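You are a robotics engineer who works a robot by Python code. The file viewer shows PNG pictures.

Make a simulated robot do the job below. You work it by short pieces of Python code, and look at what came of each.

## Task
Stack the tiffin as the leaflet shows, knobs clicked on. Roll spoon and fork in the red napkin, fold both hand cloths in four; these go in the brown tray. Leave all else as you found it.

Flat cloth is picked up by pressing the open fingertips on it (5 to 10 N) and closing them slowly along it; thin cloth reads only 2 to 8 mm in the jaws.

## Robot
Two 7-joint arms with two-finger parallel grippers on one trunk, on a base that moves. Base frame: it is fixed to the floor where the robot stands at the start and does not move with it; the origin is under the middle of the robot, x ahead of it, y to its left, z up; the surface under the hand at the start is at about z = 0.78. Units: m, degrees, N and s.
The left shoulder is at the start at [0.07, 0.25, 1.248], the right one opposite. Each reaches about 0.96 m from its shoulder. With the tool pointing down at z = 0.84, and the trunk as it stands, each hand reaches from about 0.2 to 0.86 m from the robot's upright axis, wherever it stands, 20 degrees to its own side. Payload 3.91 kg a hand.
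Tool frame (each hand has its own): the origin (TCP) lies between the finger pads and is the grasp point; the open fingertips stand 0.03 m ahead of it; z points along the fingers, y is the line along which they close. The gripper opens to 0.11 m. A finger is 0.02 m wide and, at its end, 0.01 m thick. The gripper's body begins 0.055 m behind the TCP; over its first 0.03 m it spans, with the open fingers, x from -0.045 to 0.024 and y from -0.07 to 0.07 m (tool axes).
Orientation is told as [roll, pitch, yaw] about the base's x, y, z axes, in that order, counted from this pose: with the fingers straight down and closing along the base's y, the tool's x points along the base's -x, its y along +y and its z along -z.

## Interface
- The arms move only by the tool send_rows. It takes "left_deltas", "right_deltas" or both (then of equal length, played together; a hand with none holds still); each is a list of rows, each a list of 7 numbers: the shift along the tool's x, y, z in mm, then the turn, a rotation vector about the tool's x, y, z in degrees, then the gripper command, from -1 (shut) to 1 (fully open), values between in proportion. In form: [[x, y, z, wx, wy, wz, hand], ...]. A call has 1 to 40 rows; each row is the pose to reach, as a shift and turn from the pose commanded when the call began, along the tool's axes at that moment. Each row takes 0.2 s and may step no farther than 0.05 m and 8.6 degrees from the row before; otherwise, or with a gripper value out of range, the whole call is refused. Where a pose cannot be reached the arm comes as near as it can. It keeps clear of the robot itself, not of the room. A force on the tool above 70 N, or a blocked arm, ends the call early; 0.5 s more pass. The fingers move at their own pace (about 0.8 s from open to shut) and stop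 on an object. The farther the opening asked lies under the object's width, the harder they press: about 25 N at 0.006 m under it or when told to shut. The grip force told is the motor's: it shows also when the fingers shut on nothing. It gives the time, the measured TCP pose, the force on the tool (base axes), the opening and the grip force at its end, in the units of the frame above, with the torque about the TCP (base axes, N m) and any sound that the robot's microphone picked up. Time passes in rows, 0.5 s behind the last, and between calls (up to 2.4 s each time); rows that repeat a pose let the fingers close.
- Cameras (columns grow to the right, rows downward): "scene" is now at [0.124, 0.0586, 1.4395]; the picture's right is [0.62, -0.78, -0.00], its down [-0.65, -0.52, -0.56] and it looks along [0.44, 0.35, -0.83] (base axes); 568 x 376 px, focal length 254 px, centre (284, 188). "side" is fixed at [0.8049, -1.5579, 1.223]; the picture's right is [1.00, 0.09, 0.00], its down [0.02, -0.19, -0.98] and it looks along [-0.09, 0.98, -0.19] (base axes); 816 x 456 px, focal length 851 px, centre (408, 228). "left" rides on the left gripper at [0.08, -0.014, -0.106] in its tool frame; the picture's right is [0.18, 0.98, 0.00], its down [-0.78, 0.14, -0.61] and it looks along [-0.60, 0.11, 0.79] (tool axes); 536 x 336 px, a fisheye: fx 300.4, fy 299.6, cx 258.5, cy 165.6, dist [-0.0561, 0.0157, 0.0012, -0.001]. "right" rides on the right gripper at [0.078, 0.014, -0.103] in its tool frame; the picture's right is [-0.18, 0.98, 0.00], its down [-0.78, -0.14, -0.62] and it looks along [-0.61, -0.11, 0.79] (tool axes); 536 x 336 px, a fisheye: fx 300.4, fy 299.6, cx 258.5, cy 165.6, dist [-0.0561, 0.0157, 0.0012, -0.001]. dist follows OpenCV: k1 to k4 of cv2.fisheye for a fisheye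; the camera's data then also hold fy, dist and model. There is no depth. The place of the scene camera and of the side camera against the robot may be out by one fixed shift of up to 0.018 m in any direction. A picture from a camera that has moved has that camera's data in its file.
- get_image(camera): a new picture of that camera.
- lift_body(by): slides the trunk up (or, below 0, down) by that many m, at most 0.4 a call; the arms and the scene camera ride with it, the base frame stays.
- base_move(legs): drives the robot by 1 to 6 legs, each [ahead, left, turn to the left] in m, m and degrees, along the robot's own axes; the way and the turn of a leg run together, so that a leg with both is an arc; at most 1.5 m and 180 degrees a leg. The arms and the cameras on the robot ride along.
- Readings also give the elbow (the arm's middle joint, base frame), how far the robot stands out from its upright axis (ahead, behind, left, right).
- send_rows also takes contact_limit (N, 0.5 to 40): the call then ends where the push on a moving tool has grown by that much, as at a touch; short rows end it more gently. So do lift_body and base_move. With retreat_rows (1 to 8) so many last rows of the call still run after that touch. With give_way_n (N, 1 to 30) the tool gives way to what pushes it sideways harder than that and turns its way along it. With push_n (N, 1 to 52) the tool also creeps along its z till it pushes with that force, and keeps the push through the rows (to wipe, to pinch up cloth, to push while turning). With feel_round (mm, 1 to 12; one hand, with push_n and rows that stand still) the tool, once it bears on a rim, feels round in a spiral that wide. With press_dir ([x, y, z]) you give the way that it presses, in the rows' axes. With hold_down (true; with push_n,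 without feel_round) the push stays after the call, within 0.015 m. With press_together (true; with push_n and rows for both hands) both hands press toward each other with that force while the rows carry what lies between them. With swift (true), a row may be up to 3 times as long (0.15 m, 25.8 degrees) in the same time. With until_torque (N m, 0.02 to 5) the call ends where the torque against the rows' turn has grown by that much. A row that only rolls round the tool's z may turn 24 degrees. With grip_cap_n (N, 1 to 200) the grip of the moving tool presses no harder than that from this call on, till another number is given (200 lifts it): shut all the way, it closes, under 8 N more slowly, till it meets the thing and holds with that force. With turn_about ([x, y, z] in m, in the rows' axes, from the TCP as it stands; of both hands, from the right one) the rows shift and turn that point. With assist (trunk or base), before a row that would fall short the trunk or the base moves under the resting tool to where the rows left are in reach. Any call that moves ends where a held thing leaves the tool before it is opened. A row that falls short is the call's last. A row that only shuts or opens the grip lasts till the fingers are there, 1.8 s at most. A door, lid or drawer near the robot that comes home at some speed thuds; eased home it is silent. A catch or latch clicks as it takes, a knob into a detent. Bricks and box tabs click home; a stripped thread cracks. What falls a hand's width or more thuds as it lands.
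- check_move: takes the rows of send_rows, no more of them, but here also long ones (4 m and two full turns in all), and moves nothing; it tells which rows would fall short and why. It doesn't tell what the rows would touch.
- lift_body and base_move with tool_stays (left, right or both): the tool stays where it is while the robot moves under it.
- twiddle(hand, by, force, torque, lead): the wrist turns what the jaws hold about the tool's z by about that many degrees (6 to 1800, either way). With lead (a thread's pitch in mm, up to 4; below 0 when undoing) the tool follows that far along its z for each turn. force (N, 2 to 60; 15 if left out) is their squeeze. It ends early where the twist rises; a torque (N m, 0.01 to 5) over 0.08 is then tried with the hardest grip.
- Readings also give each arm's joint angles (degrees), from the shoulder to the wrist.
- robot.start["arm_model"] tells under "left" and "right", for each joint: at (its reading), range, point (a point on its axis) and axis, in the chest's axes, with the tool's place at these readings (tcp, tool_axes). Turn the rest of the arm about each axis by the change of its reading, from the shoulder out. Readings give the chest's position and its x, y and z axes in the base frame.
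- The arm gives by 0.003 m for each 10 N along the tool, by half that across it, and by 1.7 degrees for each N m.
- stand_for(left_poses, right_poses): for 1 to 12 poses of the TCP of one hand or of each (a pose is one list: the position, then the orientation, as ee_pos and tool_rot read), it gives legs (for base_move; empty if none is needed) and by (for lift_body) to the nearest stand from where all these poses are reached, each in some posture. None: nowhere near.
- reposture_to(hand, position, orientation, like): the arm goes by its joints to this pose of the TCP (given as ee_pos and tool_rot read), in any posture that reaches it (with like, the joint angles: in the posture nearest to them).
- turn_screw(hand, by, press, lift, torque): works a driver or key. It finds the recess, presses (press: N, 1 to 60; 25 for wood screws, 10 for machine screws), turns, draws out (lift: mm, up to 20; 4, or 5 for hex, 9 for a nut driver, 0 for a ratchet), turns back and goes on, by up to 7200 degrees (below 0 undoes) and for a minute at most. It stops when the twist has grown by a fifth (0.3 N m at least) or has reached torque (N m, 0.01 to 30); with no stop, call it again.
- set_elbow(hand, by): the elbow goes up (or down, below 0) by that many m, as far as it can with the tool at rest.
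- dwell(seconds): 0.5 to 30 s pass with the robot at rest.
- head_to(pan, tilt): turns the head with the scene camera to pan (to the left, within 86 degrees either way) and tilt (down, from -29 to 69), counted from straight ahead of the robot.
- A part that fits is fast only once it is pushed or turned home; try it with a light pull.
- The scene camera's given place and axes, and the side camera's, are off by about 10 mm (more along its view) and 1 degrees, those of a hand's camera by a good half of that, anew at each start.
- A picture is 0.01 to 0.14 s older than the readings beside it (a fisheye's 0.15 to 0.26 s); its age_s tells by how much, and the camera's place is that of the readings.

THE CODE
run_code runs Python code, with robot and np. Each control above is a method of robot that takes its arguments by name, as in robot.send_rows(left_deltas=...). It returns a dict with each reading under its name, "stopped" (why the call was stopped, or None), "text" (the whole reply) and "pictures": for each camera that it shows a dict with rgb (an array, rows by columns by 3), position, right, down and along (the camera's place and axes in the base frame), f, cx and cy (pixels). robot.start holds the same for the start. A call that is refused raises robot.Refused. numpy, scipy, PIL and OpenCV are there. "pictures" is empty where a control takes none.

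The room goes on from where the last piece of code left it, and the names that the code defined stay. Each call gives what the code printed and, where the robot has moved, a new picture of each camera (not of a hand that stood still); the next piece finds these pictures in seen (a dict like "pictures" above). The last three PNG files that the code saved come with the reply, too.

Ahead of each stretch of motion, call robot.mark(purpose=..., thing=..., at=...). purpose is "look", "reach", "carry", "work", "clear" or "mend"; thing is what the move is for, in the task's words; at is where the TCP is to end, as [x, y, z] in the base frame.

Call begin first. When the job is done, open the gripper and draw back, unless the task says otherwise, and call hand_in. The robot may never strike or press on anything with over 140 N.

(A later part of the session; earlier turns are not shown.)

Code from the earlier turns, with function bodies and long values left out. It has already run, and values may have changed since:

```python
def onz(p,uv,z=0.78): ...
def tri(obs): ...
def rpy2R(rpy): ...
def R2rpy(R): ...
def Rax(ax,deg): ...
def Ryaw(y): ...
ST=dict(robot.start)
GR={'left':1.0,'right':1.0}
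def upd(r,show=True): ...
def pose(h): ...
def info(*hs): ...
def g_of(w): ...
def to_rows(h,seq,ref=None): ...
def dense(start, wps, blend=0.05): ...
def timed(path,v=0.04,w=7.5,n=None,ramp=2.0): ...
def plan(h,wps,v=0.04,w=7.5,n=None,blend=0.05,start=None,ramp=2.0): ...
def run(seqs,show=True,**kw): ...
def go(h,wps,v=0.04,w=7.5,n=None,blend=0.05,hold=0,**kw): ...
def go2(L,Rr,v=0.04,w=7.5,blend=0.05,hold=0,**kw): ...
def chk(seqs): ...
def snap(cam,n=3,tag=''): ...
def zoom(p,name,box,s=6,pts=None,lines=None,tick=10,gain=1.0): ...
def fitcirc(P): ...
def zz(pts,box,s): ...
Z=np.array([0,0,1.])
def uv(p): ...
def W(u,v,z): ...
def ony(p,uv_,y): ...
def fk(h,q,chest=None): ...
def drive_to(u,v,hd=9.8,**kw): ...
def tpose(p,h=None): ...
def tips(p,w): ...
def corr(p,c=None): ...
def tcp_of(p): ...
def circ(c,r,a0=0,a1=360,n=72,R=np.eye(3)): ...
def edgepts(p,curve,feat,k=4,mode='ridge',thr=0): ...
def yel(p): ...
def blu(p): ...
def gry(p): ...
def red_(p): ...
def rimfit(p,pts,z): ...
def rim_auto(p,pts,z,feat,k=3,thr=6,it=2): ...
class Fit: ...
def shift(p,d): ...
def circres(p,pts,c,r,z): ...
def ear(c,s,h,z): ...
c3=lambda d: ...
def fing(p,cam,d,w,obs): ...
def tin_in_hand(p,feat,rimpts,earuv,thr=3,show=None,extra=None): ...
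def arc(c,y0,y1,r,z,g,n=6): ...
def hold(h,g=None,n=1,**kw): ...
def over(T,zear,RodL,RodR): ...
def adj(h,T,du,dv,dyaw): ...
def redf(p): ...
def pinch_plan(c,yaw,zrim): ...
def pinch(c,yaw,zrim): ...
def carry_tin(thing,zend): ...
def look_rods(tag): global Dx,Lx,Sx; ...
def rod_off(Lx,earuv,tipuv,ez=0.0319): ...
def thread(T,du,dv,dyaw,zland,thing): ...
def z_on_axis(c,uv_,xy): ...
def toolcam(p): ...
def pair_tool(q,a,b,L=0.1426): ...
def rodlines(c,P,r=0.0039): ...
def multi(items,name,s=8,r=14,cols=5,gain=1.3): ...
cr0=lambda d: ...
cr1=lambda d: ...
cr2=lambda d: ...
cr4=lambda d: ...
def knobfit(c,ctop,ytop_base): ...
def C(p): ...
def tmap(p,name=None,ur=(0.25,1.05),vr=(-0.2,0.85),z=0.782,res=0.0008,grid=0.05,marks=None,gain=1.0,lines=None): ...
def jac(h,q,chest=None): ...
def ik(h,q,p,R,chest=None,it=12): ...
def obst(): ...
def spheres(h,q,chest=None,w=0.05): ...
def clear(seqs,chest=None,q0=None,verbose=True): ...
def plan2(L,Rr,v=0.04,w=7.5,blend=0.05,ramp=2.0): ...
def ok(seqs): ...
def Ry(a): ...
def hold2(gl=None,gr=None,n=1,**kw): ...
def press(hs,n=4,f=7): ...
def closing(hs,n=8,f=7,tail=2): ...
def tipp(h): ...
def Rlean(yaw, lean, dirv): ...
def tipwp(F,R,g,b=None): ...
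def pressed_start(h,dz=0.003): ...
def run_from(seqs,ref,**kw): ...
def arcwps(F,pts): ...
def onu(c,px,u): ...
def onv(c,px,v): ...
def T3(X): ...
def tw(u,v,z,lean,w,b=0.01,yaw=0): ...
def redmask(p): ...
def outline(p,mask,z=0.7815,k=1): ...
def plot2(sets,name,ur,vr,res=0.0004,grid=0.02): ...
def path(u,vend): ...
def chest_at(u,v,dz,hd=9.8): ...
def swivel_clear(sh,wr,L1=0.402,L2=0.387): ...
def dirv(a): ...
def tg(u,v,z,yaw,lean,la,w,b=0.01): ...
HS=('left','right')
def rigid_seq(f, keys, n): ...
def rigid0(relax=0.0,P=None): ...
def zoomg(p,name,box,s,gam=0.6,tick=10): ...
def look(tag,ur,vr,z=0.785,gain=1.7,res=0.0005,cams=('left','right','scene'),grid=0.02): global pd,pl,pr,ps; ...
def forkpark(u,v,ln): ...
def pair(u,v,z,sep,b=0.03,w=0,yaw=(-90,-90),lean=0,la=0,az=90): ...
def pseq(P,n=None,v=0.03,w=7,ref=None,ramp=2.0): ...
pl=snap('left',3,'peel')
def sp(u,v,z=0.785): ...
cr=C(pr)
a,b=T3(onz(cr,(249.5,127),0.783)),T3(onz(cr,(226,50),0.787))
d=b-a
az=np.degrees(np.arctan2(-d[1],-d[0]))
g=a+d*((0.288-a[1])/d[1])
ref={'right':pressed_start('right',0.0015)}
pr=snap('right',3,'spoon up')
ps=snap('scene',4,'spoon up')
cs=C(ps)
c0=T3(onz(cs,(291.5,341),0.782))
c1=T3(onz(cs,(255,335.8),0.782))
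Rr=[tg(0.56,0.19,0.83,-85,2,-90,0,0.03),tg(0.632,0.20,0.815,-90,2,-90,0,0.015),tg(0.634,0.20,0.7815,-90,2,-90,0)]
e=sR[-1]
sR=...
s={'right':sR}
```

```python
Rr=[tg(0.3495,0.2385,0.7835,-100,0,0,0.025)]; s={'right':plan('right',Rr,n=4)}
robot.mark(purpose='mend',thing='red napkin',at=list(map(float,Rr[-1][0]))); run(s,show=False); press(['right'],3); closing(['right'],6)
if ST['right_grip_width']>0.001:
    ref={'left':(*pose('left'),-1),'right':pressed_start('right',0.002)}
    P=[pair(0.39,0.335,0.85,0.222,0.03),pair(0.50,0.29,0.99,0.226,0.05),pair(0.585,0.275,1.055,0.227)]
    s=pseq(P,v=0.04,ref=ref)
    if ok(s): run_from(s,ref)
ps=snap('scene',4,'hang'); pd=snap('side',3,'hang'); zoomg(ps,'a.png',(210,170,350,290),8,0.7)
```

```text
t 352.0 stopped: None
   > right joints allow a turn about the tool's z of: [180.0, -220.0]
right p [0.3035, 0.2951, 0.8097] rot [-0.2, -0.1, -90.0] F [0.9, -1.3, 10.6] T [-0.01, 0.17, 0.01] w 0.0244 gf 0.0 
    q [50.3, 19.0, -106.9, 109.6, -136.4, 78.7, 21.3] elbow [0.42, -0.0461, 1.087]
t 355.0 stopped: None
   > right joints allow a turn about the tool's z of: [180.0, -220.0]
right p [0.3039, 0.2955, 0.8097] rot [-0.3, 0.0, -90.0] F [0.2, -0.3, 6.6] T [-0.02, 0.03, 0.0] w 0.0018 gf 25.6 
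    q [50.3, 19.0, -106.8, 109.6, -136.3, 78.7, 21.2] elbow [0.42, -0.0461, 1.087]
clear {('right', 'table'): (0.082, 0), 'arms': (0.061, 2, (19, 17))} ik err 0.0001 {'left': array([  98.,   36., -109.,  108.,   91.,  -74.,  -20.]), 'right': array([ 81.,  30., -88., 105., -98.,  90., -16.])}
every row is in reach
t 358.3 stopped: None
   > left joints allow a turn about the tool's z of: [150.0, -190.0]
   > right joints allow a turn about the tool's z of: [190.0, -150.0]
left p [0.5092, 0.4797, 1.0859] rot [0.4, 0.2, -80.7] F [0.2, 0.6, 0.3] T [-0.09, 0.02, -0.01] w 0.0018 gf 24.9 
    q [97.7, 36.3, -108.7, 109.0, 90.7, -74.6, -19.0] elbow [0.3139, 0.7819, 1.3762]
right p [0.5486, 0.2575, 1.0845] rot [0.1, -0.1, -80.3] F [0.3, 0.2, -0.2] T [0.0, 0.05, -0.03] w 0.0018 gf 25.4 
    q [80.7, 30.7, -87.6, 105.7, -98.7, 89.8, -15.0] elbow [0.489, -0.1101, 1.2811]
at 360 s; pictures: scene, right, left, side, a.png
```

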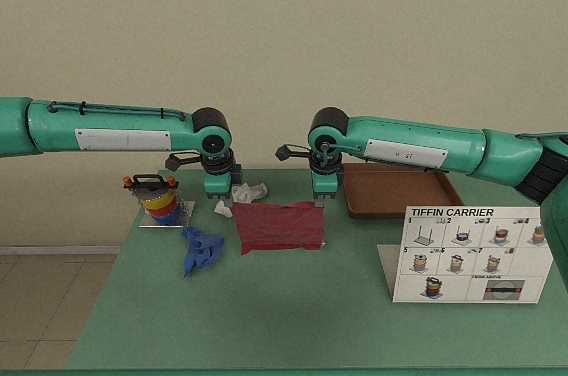

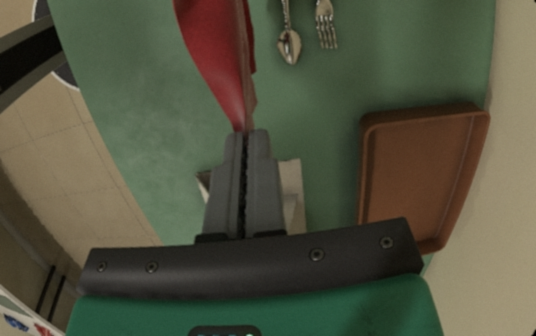

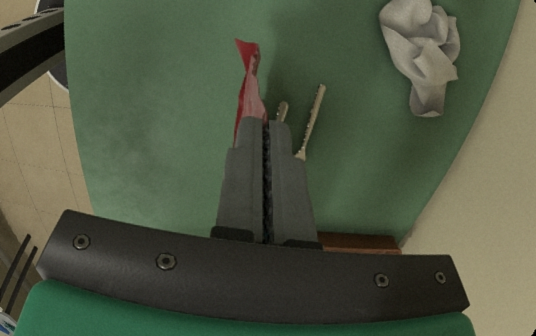

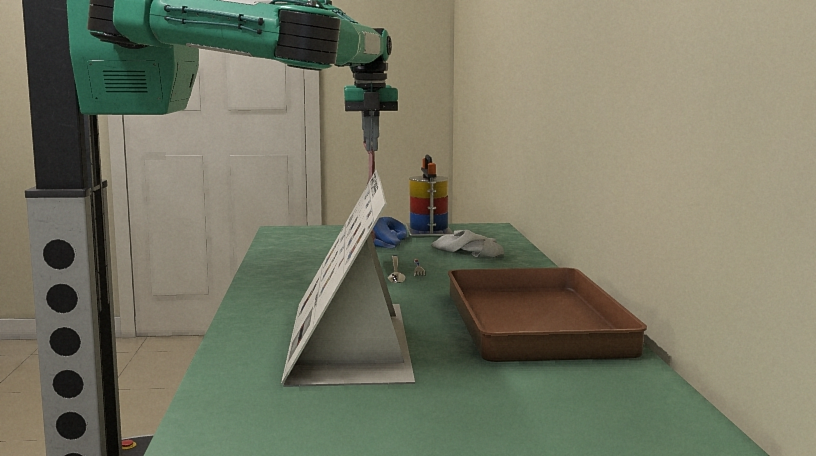

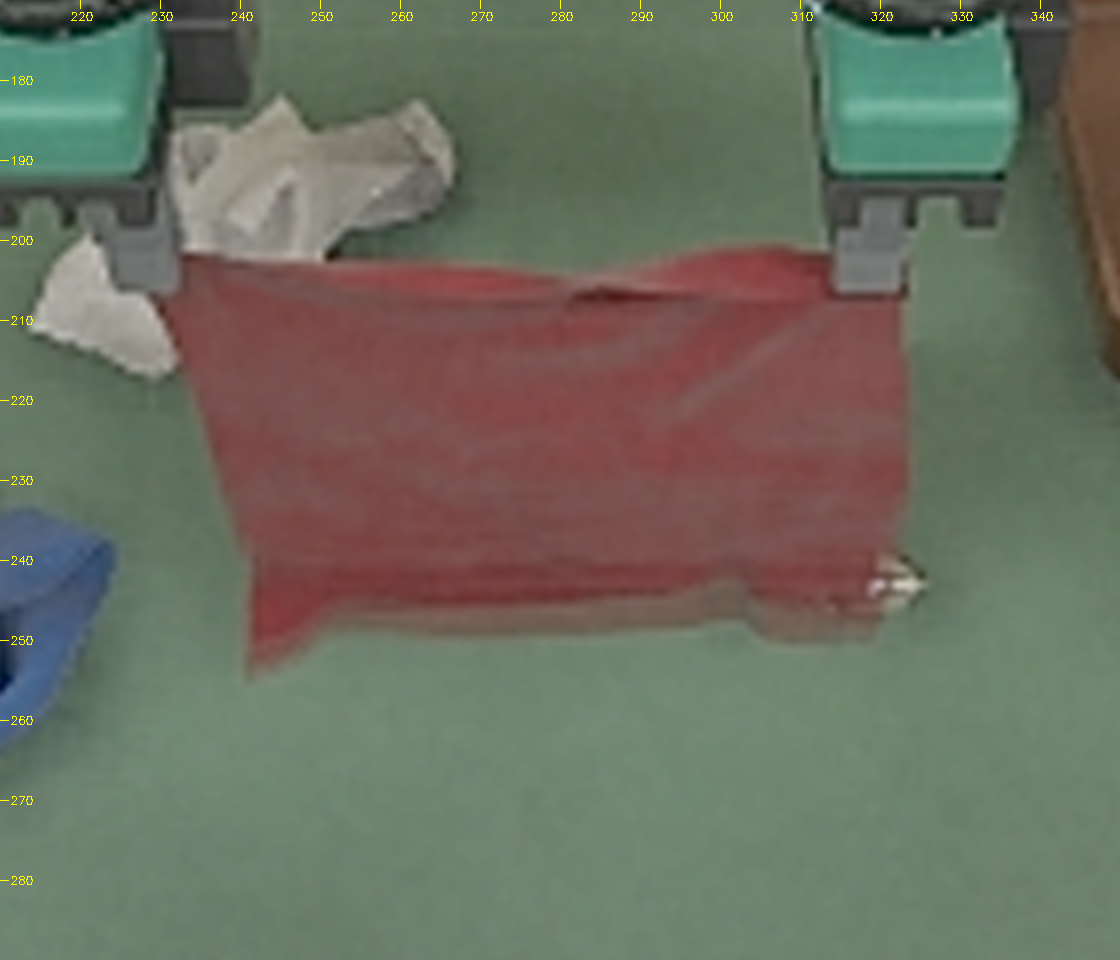

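```python
P=[pair(0.592,0.275,1.01,0.227,0.02),pair(0.545,0.275,0.93,0.227,0.04),pair(0.44,0.275,0.825,0.227,0.03),pair(0.37,0.275,0.789,0.227,0.015),pair(0.340,0.275,0.7845,0.227)]
s=pseq(P,v=0.028)
s2=pseq([pair(0.331,0.275,0.7835,0.227,0.002,w=0.016),pair(0.305,0.275,0.7835,0.227,0.004,w=0.018),pair(0.303,0.275,0.82,0.227,w=0.02)],n=6,ref={h:s[h][-1] for h in HS},ramp=1)
s={h:s[h]+s2[h] for h in HS}
sR=plan('right',[tg(0.45,0.17,0.88,-95,0,0,0.02,0.06),tg(0.628,0.195,0.845,-99,0,0,0.022)],v=0.045,start=s['right'][-1])
sL=plan('left',[tg(0.42,0.44,0.90,-40,0,0,0.02,0.06),tg(0.55,0.46,0.90,20,0,0,0.024)],n=len(sR)+5,start=s['left'][-1])
s={'left':s['left']+sL,'right':s['right']+sR}
if ok(s):
    robot.mark(purpose='mend',thing='red napkin',at=list(map(float,P[-1]['right'][0]))); run(s)
look('flat2',(0.28,0.72),(0.08,0.46),res=0.0007,grid=0.05,cams=('right','scene'))
```

```text
clear {('left', 'table'): (0.08, 17), ('right', 'leaflet'): (0.09, 37, 9), ('right', 'table'): (0.08, 17), 'arms': (0.075, 0, (19, 17))} ik err 0.0002 {'left': array([ 71.,  47., -99., 108.,  69., -72.,  85.]), 'right': array([  65.,   19.,  -94.,   80., -112.,   75.,  -16.])}
every row is in reach
t 368.3 stopped: None
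   > left joints allow a turn about the tool's z of: [260.0, -90.0]
   > right joints allow a turn about the tool's z of: [220.0, -160.0]
left p [0.4632, 0.5475, 0.9298] rot [-0.1, 0.4, 29.8] F [0.5, 0.6, 0.5] T [-0.08, 0.07, 0.0] w 0.0228 gf 0.0 
    q [71.0, 46.7, -99.4, 108.0, 69.8, -72.4, 85.4] elbow [0.2469, 0.826, 1.24]
right p [0.5852, 0.2998, 0.8747] rot [0.0, 0.0, -89.1] F [0.3, 0.0, -0.2] T [0.02, 0.04, -0.01] w 0.0212 gf 0.1 
    q [64.1, 19.6, -93.0, 81.2, -113.2, 75.2, -15.7] elbow [0.4719, -0.0411, 1.1691]
at 368 s; pictures: scene, right, left, side, c.png
```

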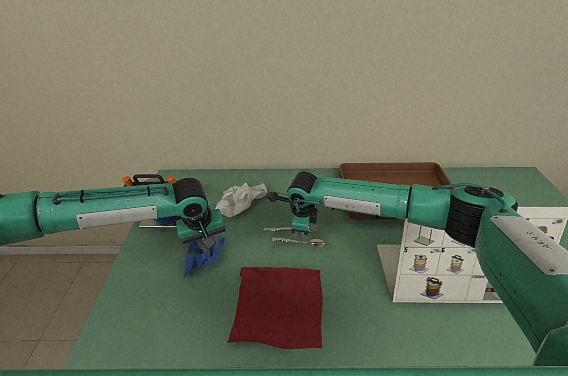

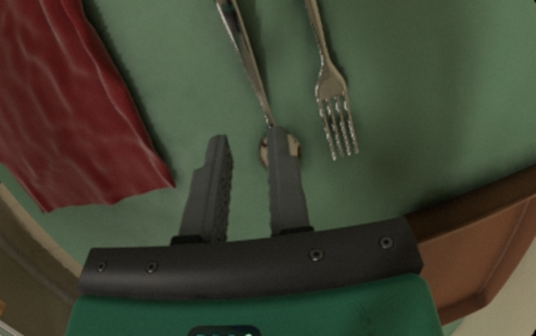

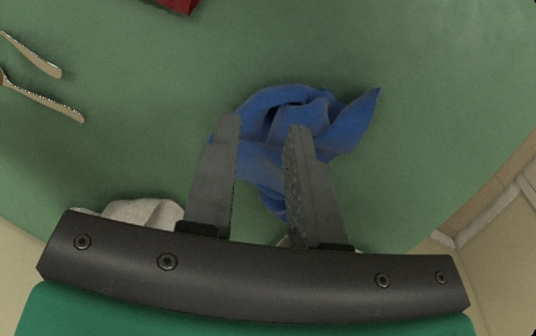

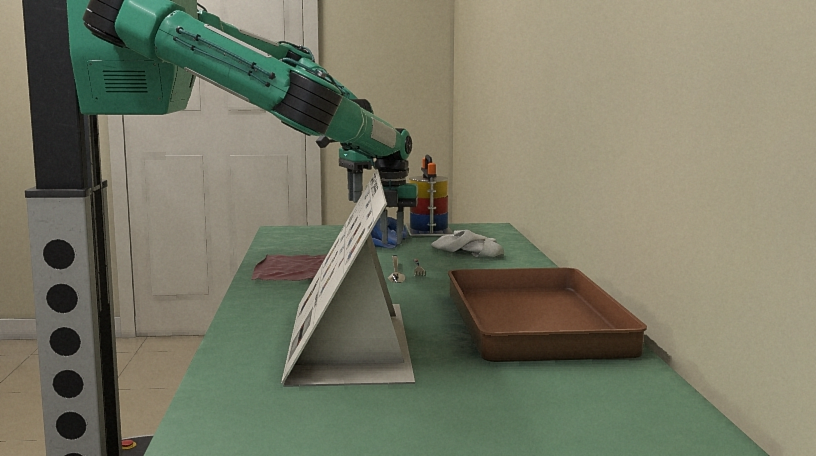

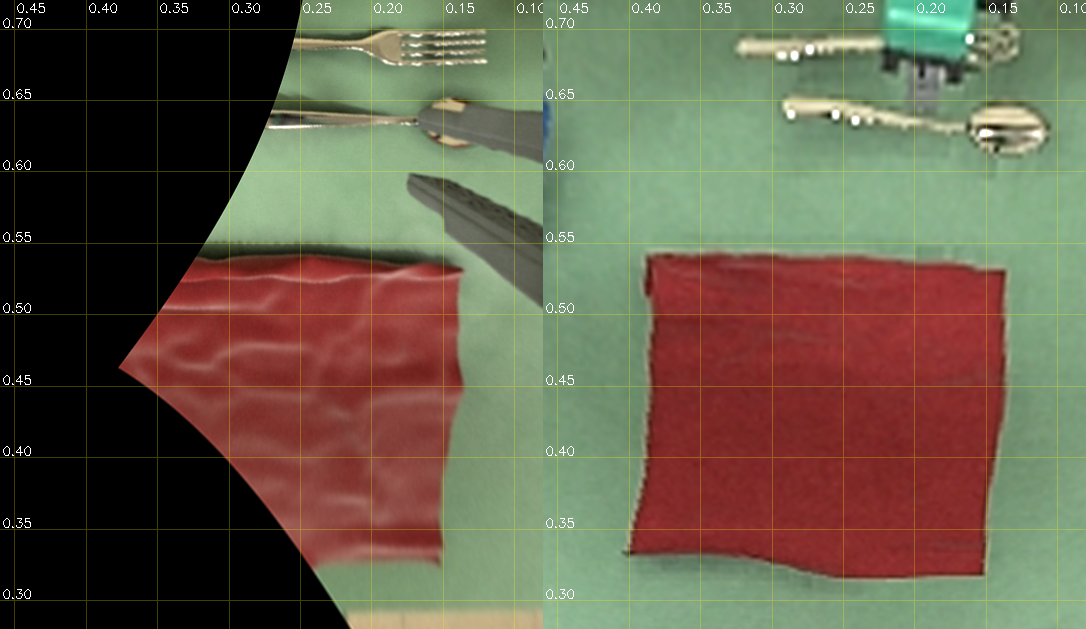

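```python
cr,cs,cl=C(pr),C(ps),C(pl)
for nm,px,z in [('spoon neck',(271,122),0.783),('spoon mid',(252,65),0.785),('spoon hd',(226,5),0.79),('fork tipL',(335,160),0.801),('fork tipR',(357,153),0.801),('fork neck',(324,55),0.797),('fork h',(311,5),0.793)]: print(nm,T3(onz(cr,px,z)))
print('fork end',T3(onz(cl,(83,120),0.783)),'spoon end',T3(onz(cl,(61,75),0.795)))
zoomg(ps,'a.png',(255,218,335,255),14,0.8,5); zoomg(pr,'b.png',(190,0,380,190),5,0.7)
for px,z in [((263.3,229.3),0.783),((272,239.5),0.795),((326,243.5),0.783),((318,228.5),0.801)]: print(T3(onz(cs,px,z)))
```

```text
spoon neck [0.6362 0.1712 0.783 ]
spoon mid [0.6381 0.2212 0.785 ]
spoon hd [0.6372 0.2691 0.79  ]
fork tipL [0.6768 0.1323 0.801 ]
fork tipR [0.6956 0.1333 0.801 ]
fork neck [0.6873 0.2177 0.797 ]
fork h [0.6887 0.2527 0.793 ]
fork end [0.6867 0.3223 0.783 ] spoon end [0.6385 0.2894 0.795 ]
[0.6858 0.323  0.783 ]
[0.636  0.2898 0.795 ]
[0.6261 0.1041 0.783 ]
[0.6756 0.1286 0.801 ]
at 368 s; pictures: a.png, b.png
```

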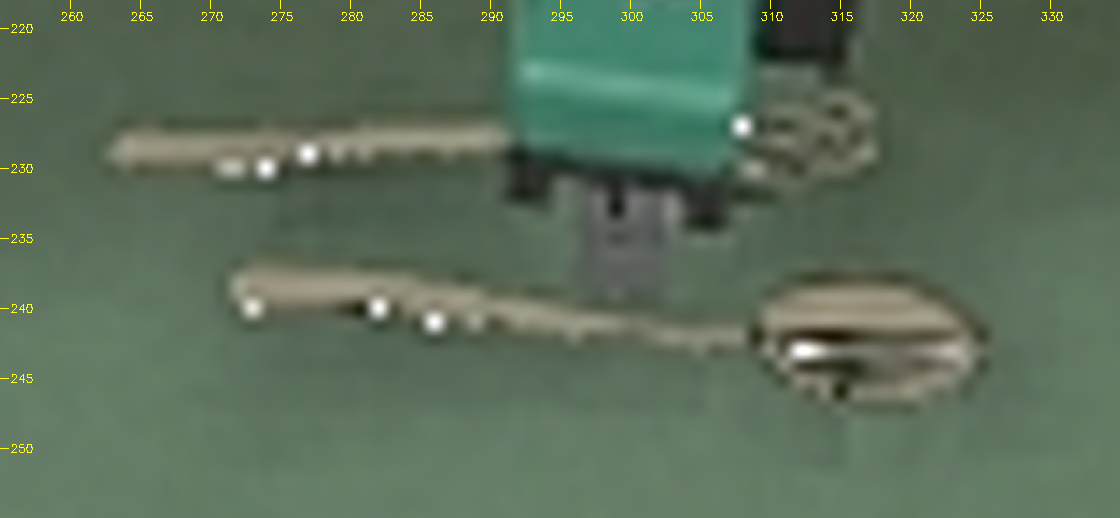

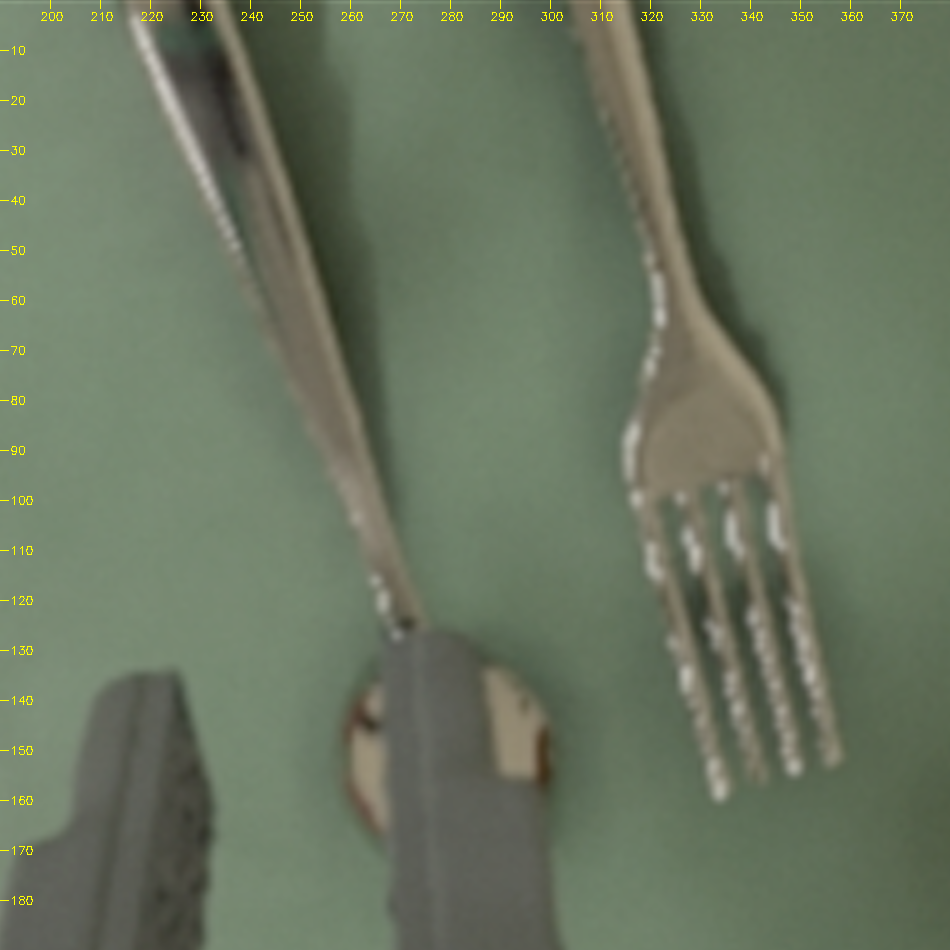

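```python
Rr=[tg(0.6365,0.1975,0.80,-91.5,0,0,0.02,0.01),tg(0.6365,0.1975,0.782,-91.5,0,0,0.02)]; s={'right':plan('right',Rr,v=0.02,ramp=1.5)}
robot.mark(purpose='mend',thing='spoon',at=list(map(float,Rr[-1][0]))); run(s,show=False); press(['right'],3,5); closing(['right'],4,5)
if ST['right_grip_width']>0.003:
    ref={'left':(*pose('left'),GR['left']),'right':pressed_start('right',0.0015)}
    Rr=[tg(0.63,0.195,0.83,-91.5,0,0,0,0.02),tg(0.47,0.09,0.85,-91.5,0,0,0,0.05),tg(0.375,0.055,0.85,-91.5,0,0,0)]
    L=[tg(0.62,0.42,0.90,55,0,0,0.024,0.05),tg(0.684,0.27,0.87,85,0,0,0.026,0.03),tg(0.685,0.228,0.835,90,0,0,0.026)]
    s={'left':plan('left',L,n=15,start=ref['left']),'right':plan('right',Rr,n=11,start=ref['right'])}; s['right']+=[s['right'][-1]]*4
    if ok(s): robot.mark(purpose='mend',thing='fork',at=list(map(float,L[-1][0]))); run_from(s,ref)
look('fork hover',(0.28,0.75),(-0.05,0.46),res=0.0008,grid=0.05,cams=('left','scene'))
```

```text
t 371.4 stopped: None
   > right joints allow a turn about the tool's z of: [220.0, -140.0]
right p [0.5936, 0.3028, 0.8063] rot [0.1, -0.2, -82.1] F [0.1, 0.2, 0.0] T [-0.02, 0.02, -0.01] w 0.0212 gf 0.1 
    q [60.1, 15.6, -95.4, 70.6, -114.6, 68.7, -26.8] elbow [0.46, -0.0151, 1.141]
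t 378.0 stopped: None
   > right joints allow a turn about the tool's z of: [220.0, -140.0]
right p [0.5931, 0.3027, 0.8061] rot [-0.3, 0.1, -81.5] F [-2.5, -0.9, 4.7] T [-0.01, 0.16, 0.03] w 0.0072 gf 6.8 
    q [60.0, 15.6, -95.3, 70.3, -114.0, 68.6, -28.0] elbow [0.46, -0.0151, 1.1399]
clear {('right', 'leaflet'): (0.076, 0, 9), ('right', 'table'): (0.08, 0)} ik err 0.0002 {'left': array([ 65.,   5., -91.,  59.,  70., -74., 147.]), 'right': array([  56.,   49., -103.,  127., -133.,   75.,   -2.])}
every row is in reach
t 381.9 stopped: None
   > left joints allow a turn about the tool's z of: [320.0, -30.0]
   > right joints allow a turn about the tool's z of: [220.0, -190.0]
left p [0.638, 0.3427, 0.864] rot [-0.1, -0.1, 100.0] F [0.4, 0.6, 0.6] T [-0.09, 0.06, 0.0] w 0.0258 gf 0.0 
    q [63.9, 5.8, -90.2, 59.5, 68.3, -74.6, 146.8] elbow [0.3769, 0.589, 1.1609]
right p [0.36, 0.1193, 0.8779] rot [0.1, 0.2, -82.0] F [0.3, 0.1, -0.5] T [0.01, 0.05, -0.02] w 0.007 gf 6.3 
    q [55.6, 49.4, -103.4, 127.7, -133.6, 75.0, -0.9] elbow [0.384, -0.2339, 1.178]
at 382 s; pictures: scene, right, left, side, c.png
```

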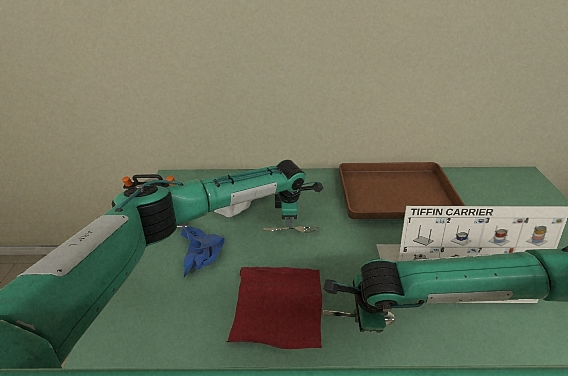

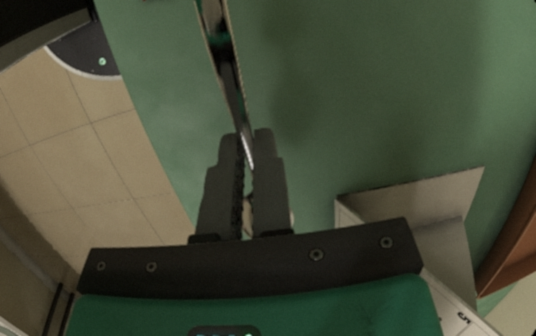

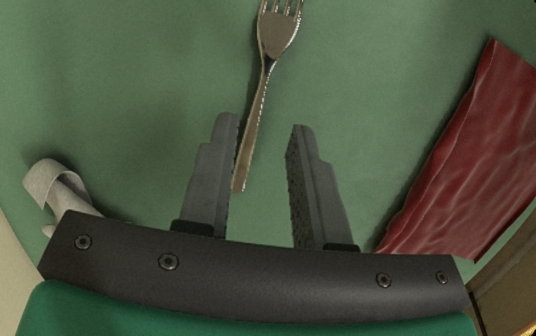

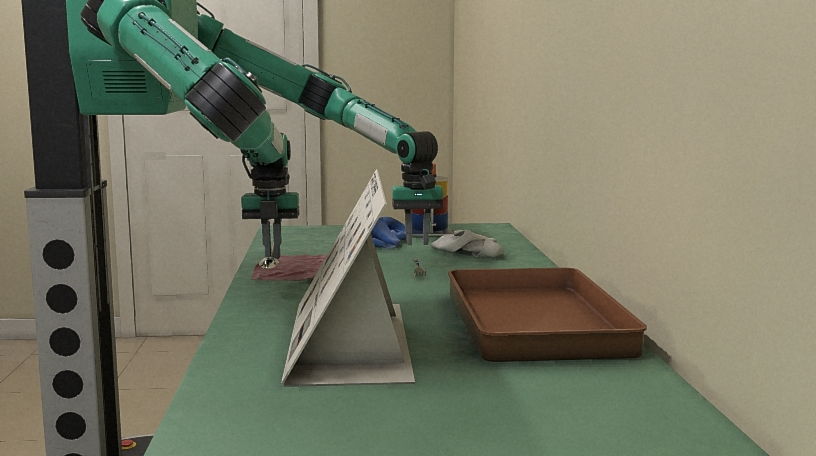

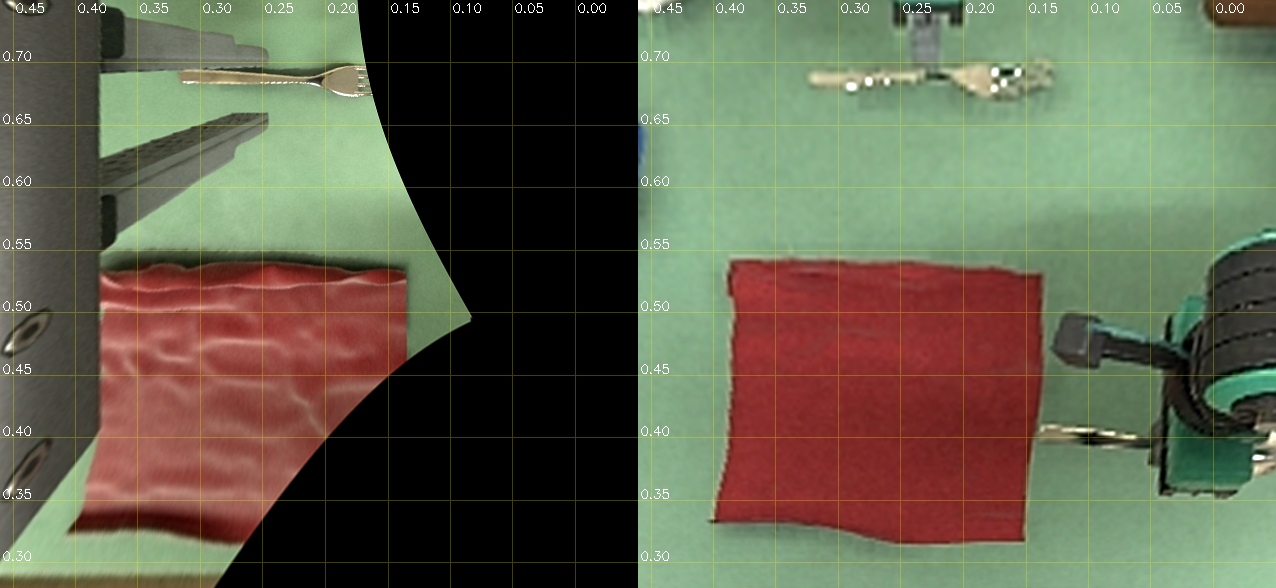

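```python
L=[tg(0.686,0.228,0.784,90,0,0,0.024)]; s={'left':plan('left',L,v=0.02,ramp=1.5)}
robot.mark(purpose='mend',thing='fork',at=list(map(float,L[-1][0]))); run(s,show=False); hold('left',-1,2)
if ST['left_grip_width']>0.003:
    L=[tg(0.68,0.235,0.83,85,0,0,0,0.02),tg(0.54,0.30,0.85,0,0,0,0,0.05),tg(0.42,0.266,0.835,-85,0,0,0,0.02),tg(0.407,0.2635,0.80,-90,0,0,0,0.005),tg(0.407,0.2635,0.786,-90,0,0,0)]
    s={'left':plan('left',L,v=0.035,w=8)}; print(len(s['left']))
    if ok(s): run(s)
look('fork down2',(0.28,0.58),(0.08,0.46),res=0.0006,grid=0.02,cams=('left','scene'))
```

```text
t 384.1 stopped: None
   > left joints allow a turn about the tool's z of: [310.0, -30.0]
left p [0.6372, 0.342, 0.8139] rot [0.0, -0.1, 99.9] F [0.4, 0.9, 0.7] T [-0.09, 0.06, 0.01] w 0.0068 gf 25.3 
    q [60.7, 2.8, -91.8, 51.8, 67.8, -69.9, 143.5] elbow [0.3699, 0.566, 1.1398]
26
clear {('left', 'table'): (0.083, 25), 'arms': (0.06, 25, (14, 17))} ik err 0.0001 {'left': array([  70.,   14., -124.,  106.,   57.,  -61.,   16.])}
left hand would fall short: row 25, 26 (row 25: the arm would meet the robot's body; short by 0.009 m and 122.0 degrees; another posture of the arm reaches the last pose; with assist the robot looks for a place from which the rows are in reach)
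at 384 s; pictures: scene, left, side, c.png
```

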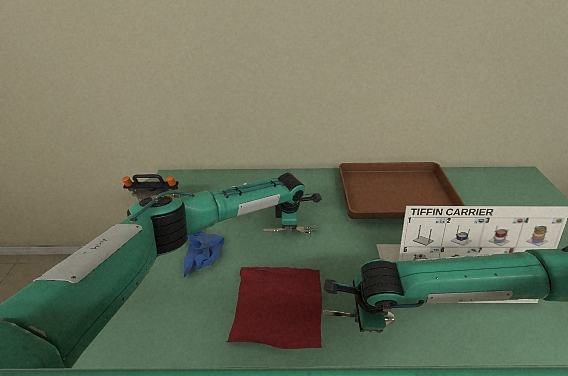

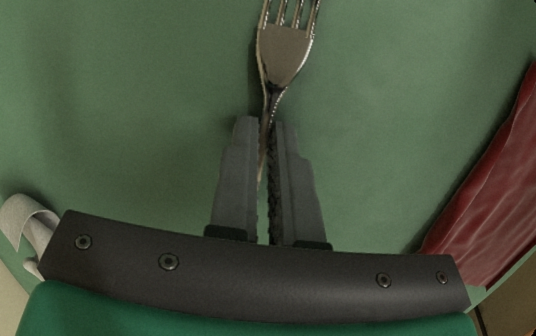

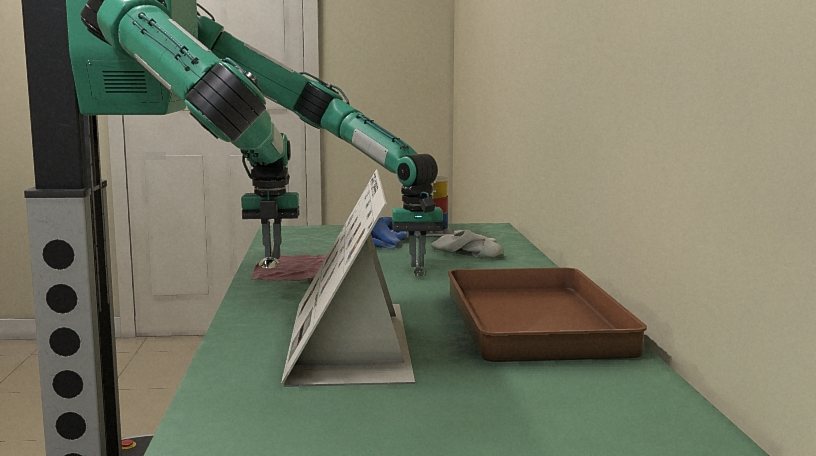

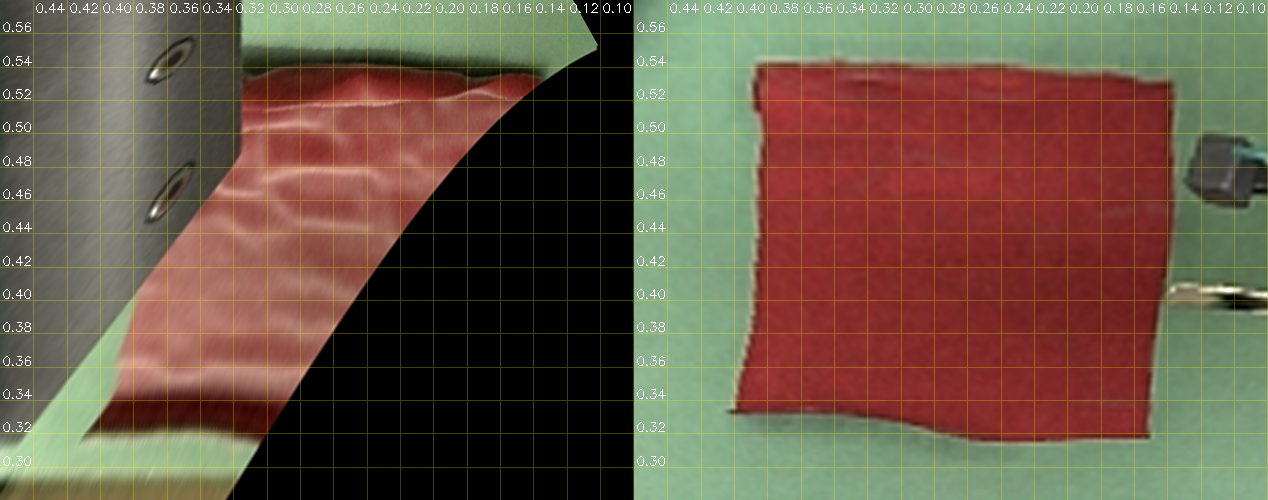

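```python
L=[tg(0.68,0.235,0.83,85,0,0,0,0.02),tg(0.54,0.30,0.85,0,0,0,0,0.05),tg(0.42,0.266,0.835,-84,0,0,0,0.02),tg(0.407,0.2635,0.80,-88.8,0,0,0,0.005),tg(0.407,0.2635,0.786,-88.8,0,0,0)]
s={'left':plan('left',L,v=0.035,w=8)}; print(to_rows('left',s['left'])[-2:])
if ok(s): robot.mark(purpose='mend',thing='fork',at=list(map(float,L[-1][0]))); run(s)
look('fork down2',(0.28,0.58),(0.08,0.46),res=0.0006,grid=0.02,cams=('left','scene'))
```

```text
[[-35.45364390060943, 279.05214079325776, -10.603578764520933, 0.156119682135616, 0.0014986873975885774, 178.89993229251803, -1.0], [-35.4386943937018, 279.05214079325776, -2.0381509457049956, 0.156119682135616, 0.0014986873975885774, 178.89993229251803, -1.0]]
clear {('left', 'table'): (0.083, 25), 'arms': (0.06, 25, (14, 17))} ik err 0.0001 {'left': array([  70.,   14., -124.,  106.,   57.,  -61.,   17.])}
every row is in reach
t 389.7 stopped: None
   > left joints allow a turn about the tool's z of: [200.0, -230.0]
left p [0.3558, 0.3282, 0.8164] rot [0.1, 0.1, -79.0] F [0.2, 0.2, 0.5] T [-0.05, 0.0, 0.0] w 0.0066 gf 24.7 
    q [70.6, 13.7, -124.2, 106.0, 56.8, -61.2, 18.2] elbow [0.3738, 0.647, 1.1959]
at 390 s; pictures: scene, left, side, c.png
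```

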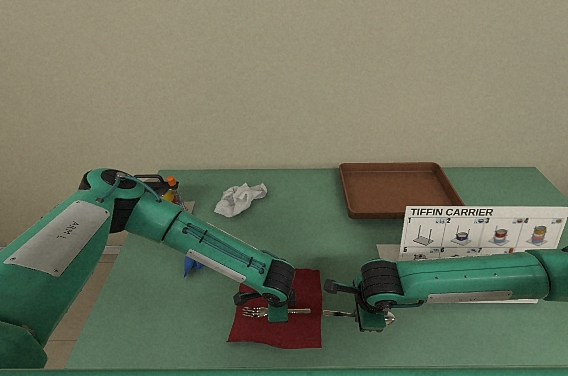

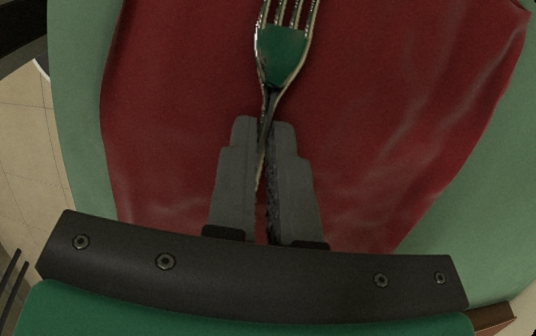

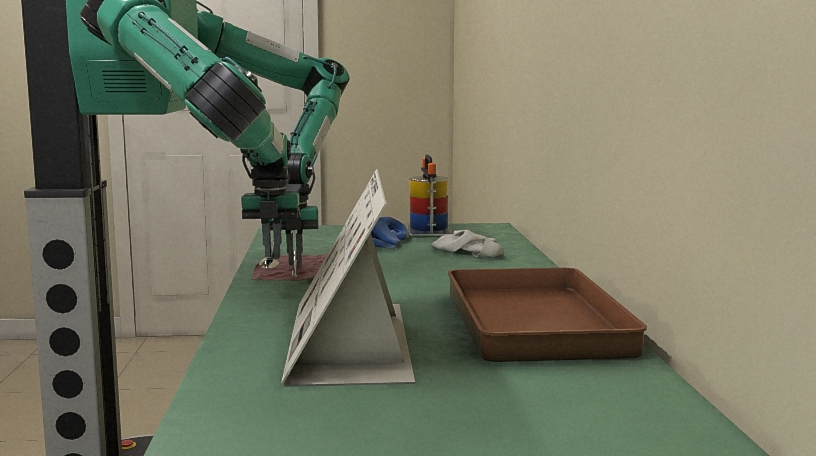

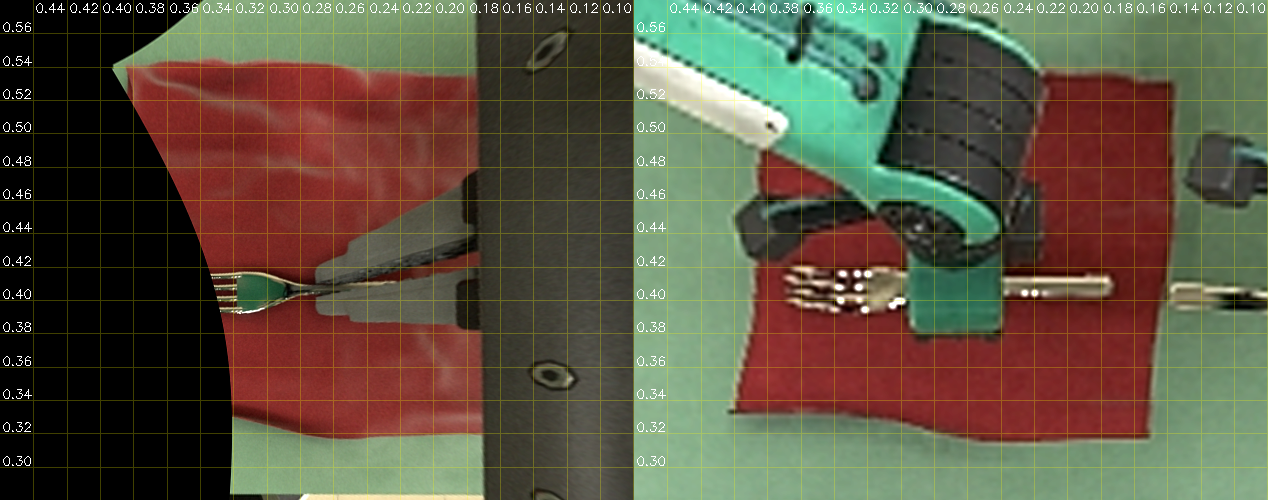

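```python
L=[tg(0.407,0.2595,0.785,-88.8,0,0,0)]; sL=plan('left',L,n=2); e=sL[-1]; sL+=[(e[0],e[1],g_of(0.022))]*2
sL+=plan('left',[(e[0]+Z*0.05,e[1],g_of(0.022),0.02),tg(0.37,0.49,0.86,-85,0,0,0.022)],v=0.04,start=sL[-1])
Rr=[tg(0.415,0.22,0.845,-94,0,0,0,0.03),tg(0.4205,0.2655,0.803,-94,0,0,0)]
pR,RR=pose('right'); sR=[(pR,RR,-1)]*7+plan('right',Rr,v=0.03)
s={'left':sL,'right':sR}
if ok(s): robot.mark(purpose='mend',thing='spoon',at=list(map(float,Rr[-1][0]))); run(s)
look('spoon over',(0.3,0.52),(0.11,0.43),res=0.0005,z=0.79,grid=0.02,cams=('left','right','scene'))
```

```text
clear {('left', 'table'): (0.082, 3), 'arms': (0.054, 1, (14, 17))} ik err 0.0001 {'left': array([  84.,   50., -136.,  130.,   49.,  -56.,    9.]), 'right': array([  53.,   16., -100.,  102., -130.,   80.,    7.])}
every row is in reach
t 394.2 stopped: None
   > left joints allow a turn about the tool's z of: [190.0, -180.0]
   > right joints allow a turn about the tool's z of: [200.0, -200.0]
left p [0.2809, 0.5461, 0.8885] rot [0.2, -0.1, -75.2] F [0.4, 0.6, 0.7] T [-0.1, 0.05, 0.0] w 0.0216 gf 0.1 
    q [73.8, 55.0, -123.9, 130.3, 48.1, -63.2, 3.6] elbow [0.1981, 0.8601, 1.259]
right p [0.3689, 0.3332, 0.8316] rot [0.3, -0.1, -84.0] F [0.3, 0.3, -0.6] T [-0.02, 0.04, 0.0] w 0.007 gf 6.2 
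    q [52.4, 16.3, -99.5, 102.6, -130.7, 80.7, 6.9] elbow [0.4309, -0.025, 1.0969]
at 394 s; pictures: scene, right, left, side, c.png
```

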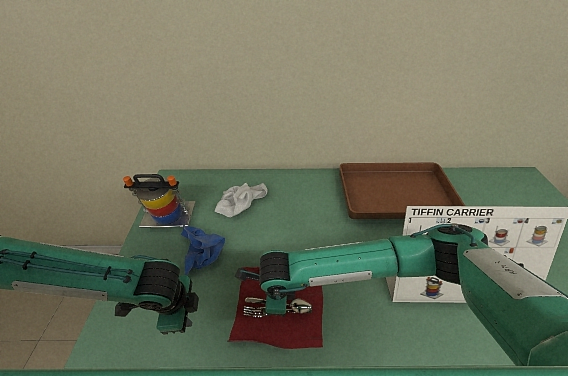

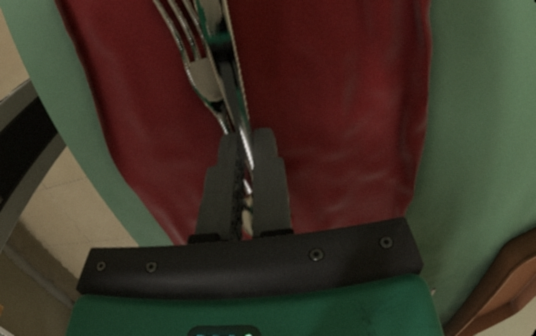

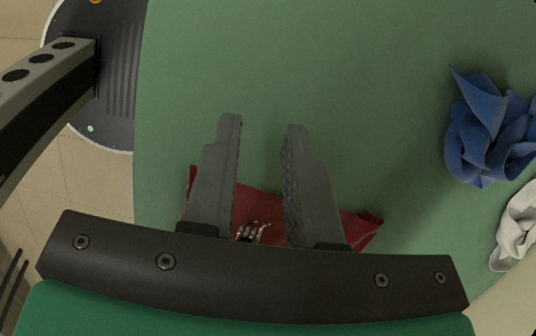

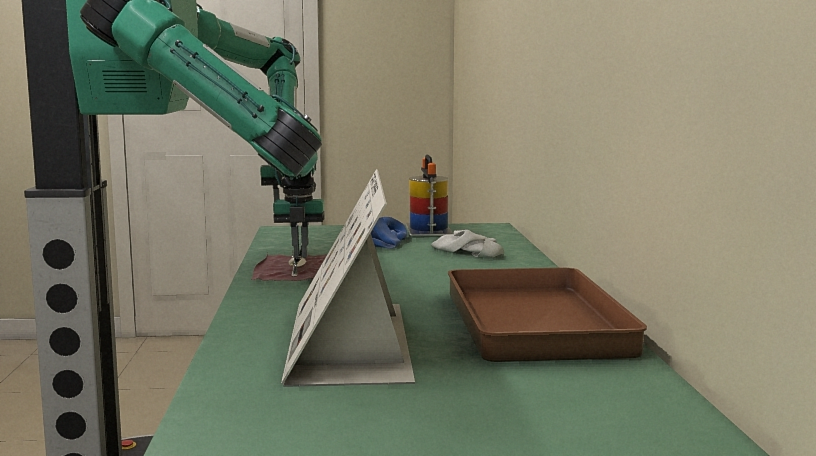

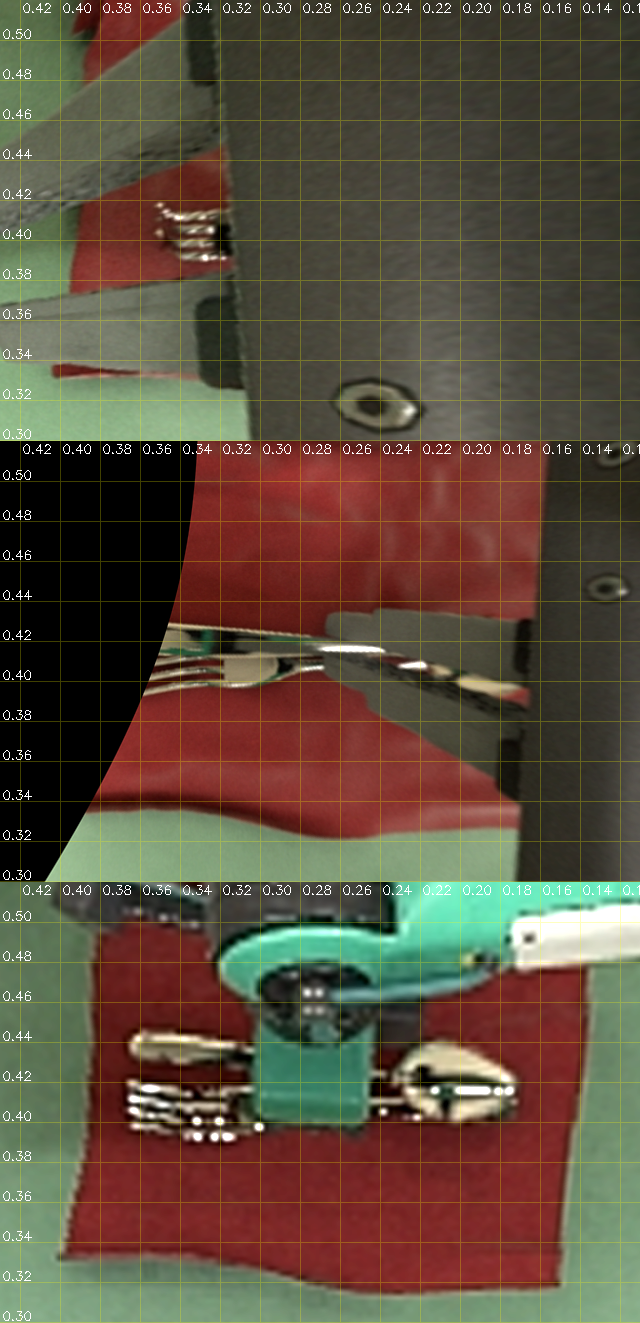

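```python
Rr=[tg(0.4268,0.2645,0.80,-93,0,0,0,0.003),tg(0.4268,0.2645,0.7835,-93,0,0,0)]; sR=plan('right',Rr,n=4); e=sR[-1]; sR+=[(e[0],e[1],g_of(0.014))]*2
sR+=plan('right',[(e[0]+Z*0.045,e[1],g_of(0.014),0.02),tg(0.334,0.165,0.825,-90,0,0,0.02)],v=0.03,start=sR[-1])
pL,RL=pose('left'); sL=[(pL,RL,GR['left'])]*9+plan('left',[tg(0.342,0.392,0.83,-90,0,0,0.03)],n=len(sR)-8)
s={'left':sL,'right':sR}
if ok(s): robot.mark(purpose='mend',thing='spoon',at=list(map(float,Rr[-1][0]))); run(s)
look('near corners',(0.3,0.48),(0.11,0.43),res=0.0005,z=0.782,grid=0.02,cams=('left','right','scene'))
```

```text
clear {('right', 'table'): (0.08, 3), 'arms': (0.076, 14, (19, 17))} ik err 0.0001 {'left': array([  66.,   38., -122.,  127.,   44.,  -69.,   14.]), 'right': array([  51.,   31., -105.,  123., -138.,   82.,   10.])}
every row is in reach
t 398.2 stopped: None
   > left joints allow a turn about the tool's z of: [200.0, -250.0]
   > right joints allow a turn about the tool's z of: [200.0, -220.0]
left p [0.2708, 0.4437, 0.8606] rot [-0.2, -0.1, -80.1] F [0.3, 0.3, 0.8] T [-0.04, 0.03, 0.0] w 0.0306 gf 0.0 
    q [66.2, 37.6, -121.3, 127.1, 44.4, -69.2, 13.8] elbow [0.278, 0.7841, 1.1959]
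right p [0.3011, 0.2195, 0.8561] rot [-0.1, 0.0, -80.6] F [0.3, 0.4, -0.2] T [-0.04, 0.05, 0.0] w 0.02 gf 0.0 
    q [50.6, 31.4, -104.7, 123.4, -138.0, 82.4, 10.6] elbow [0.41, -0.1289, 1.11]
at 398 s; pictures: scene, right, left, side, c.png
```

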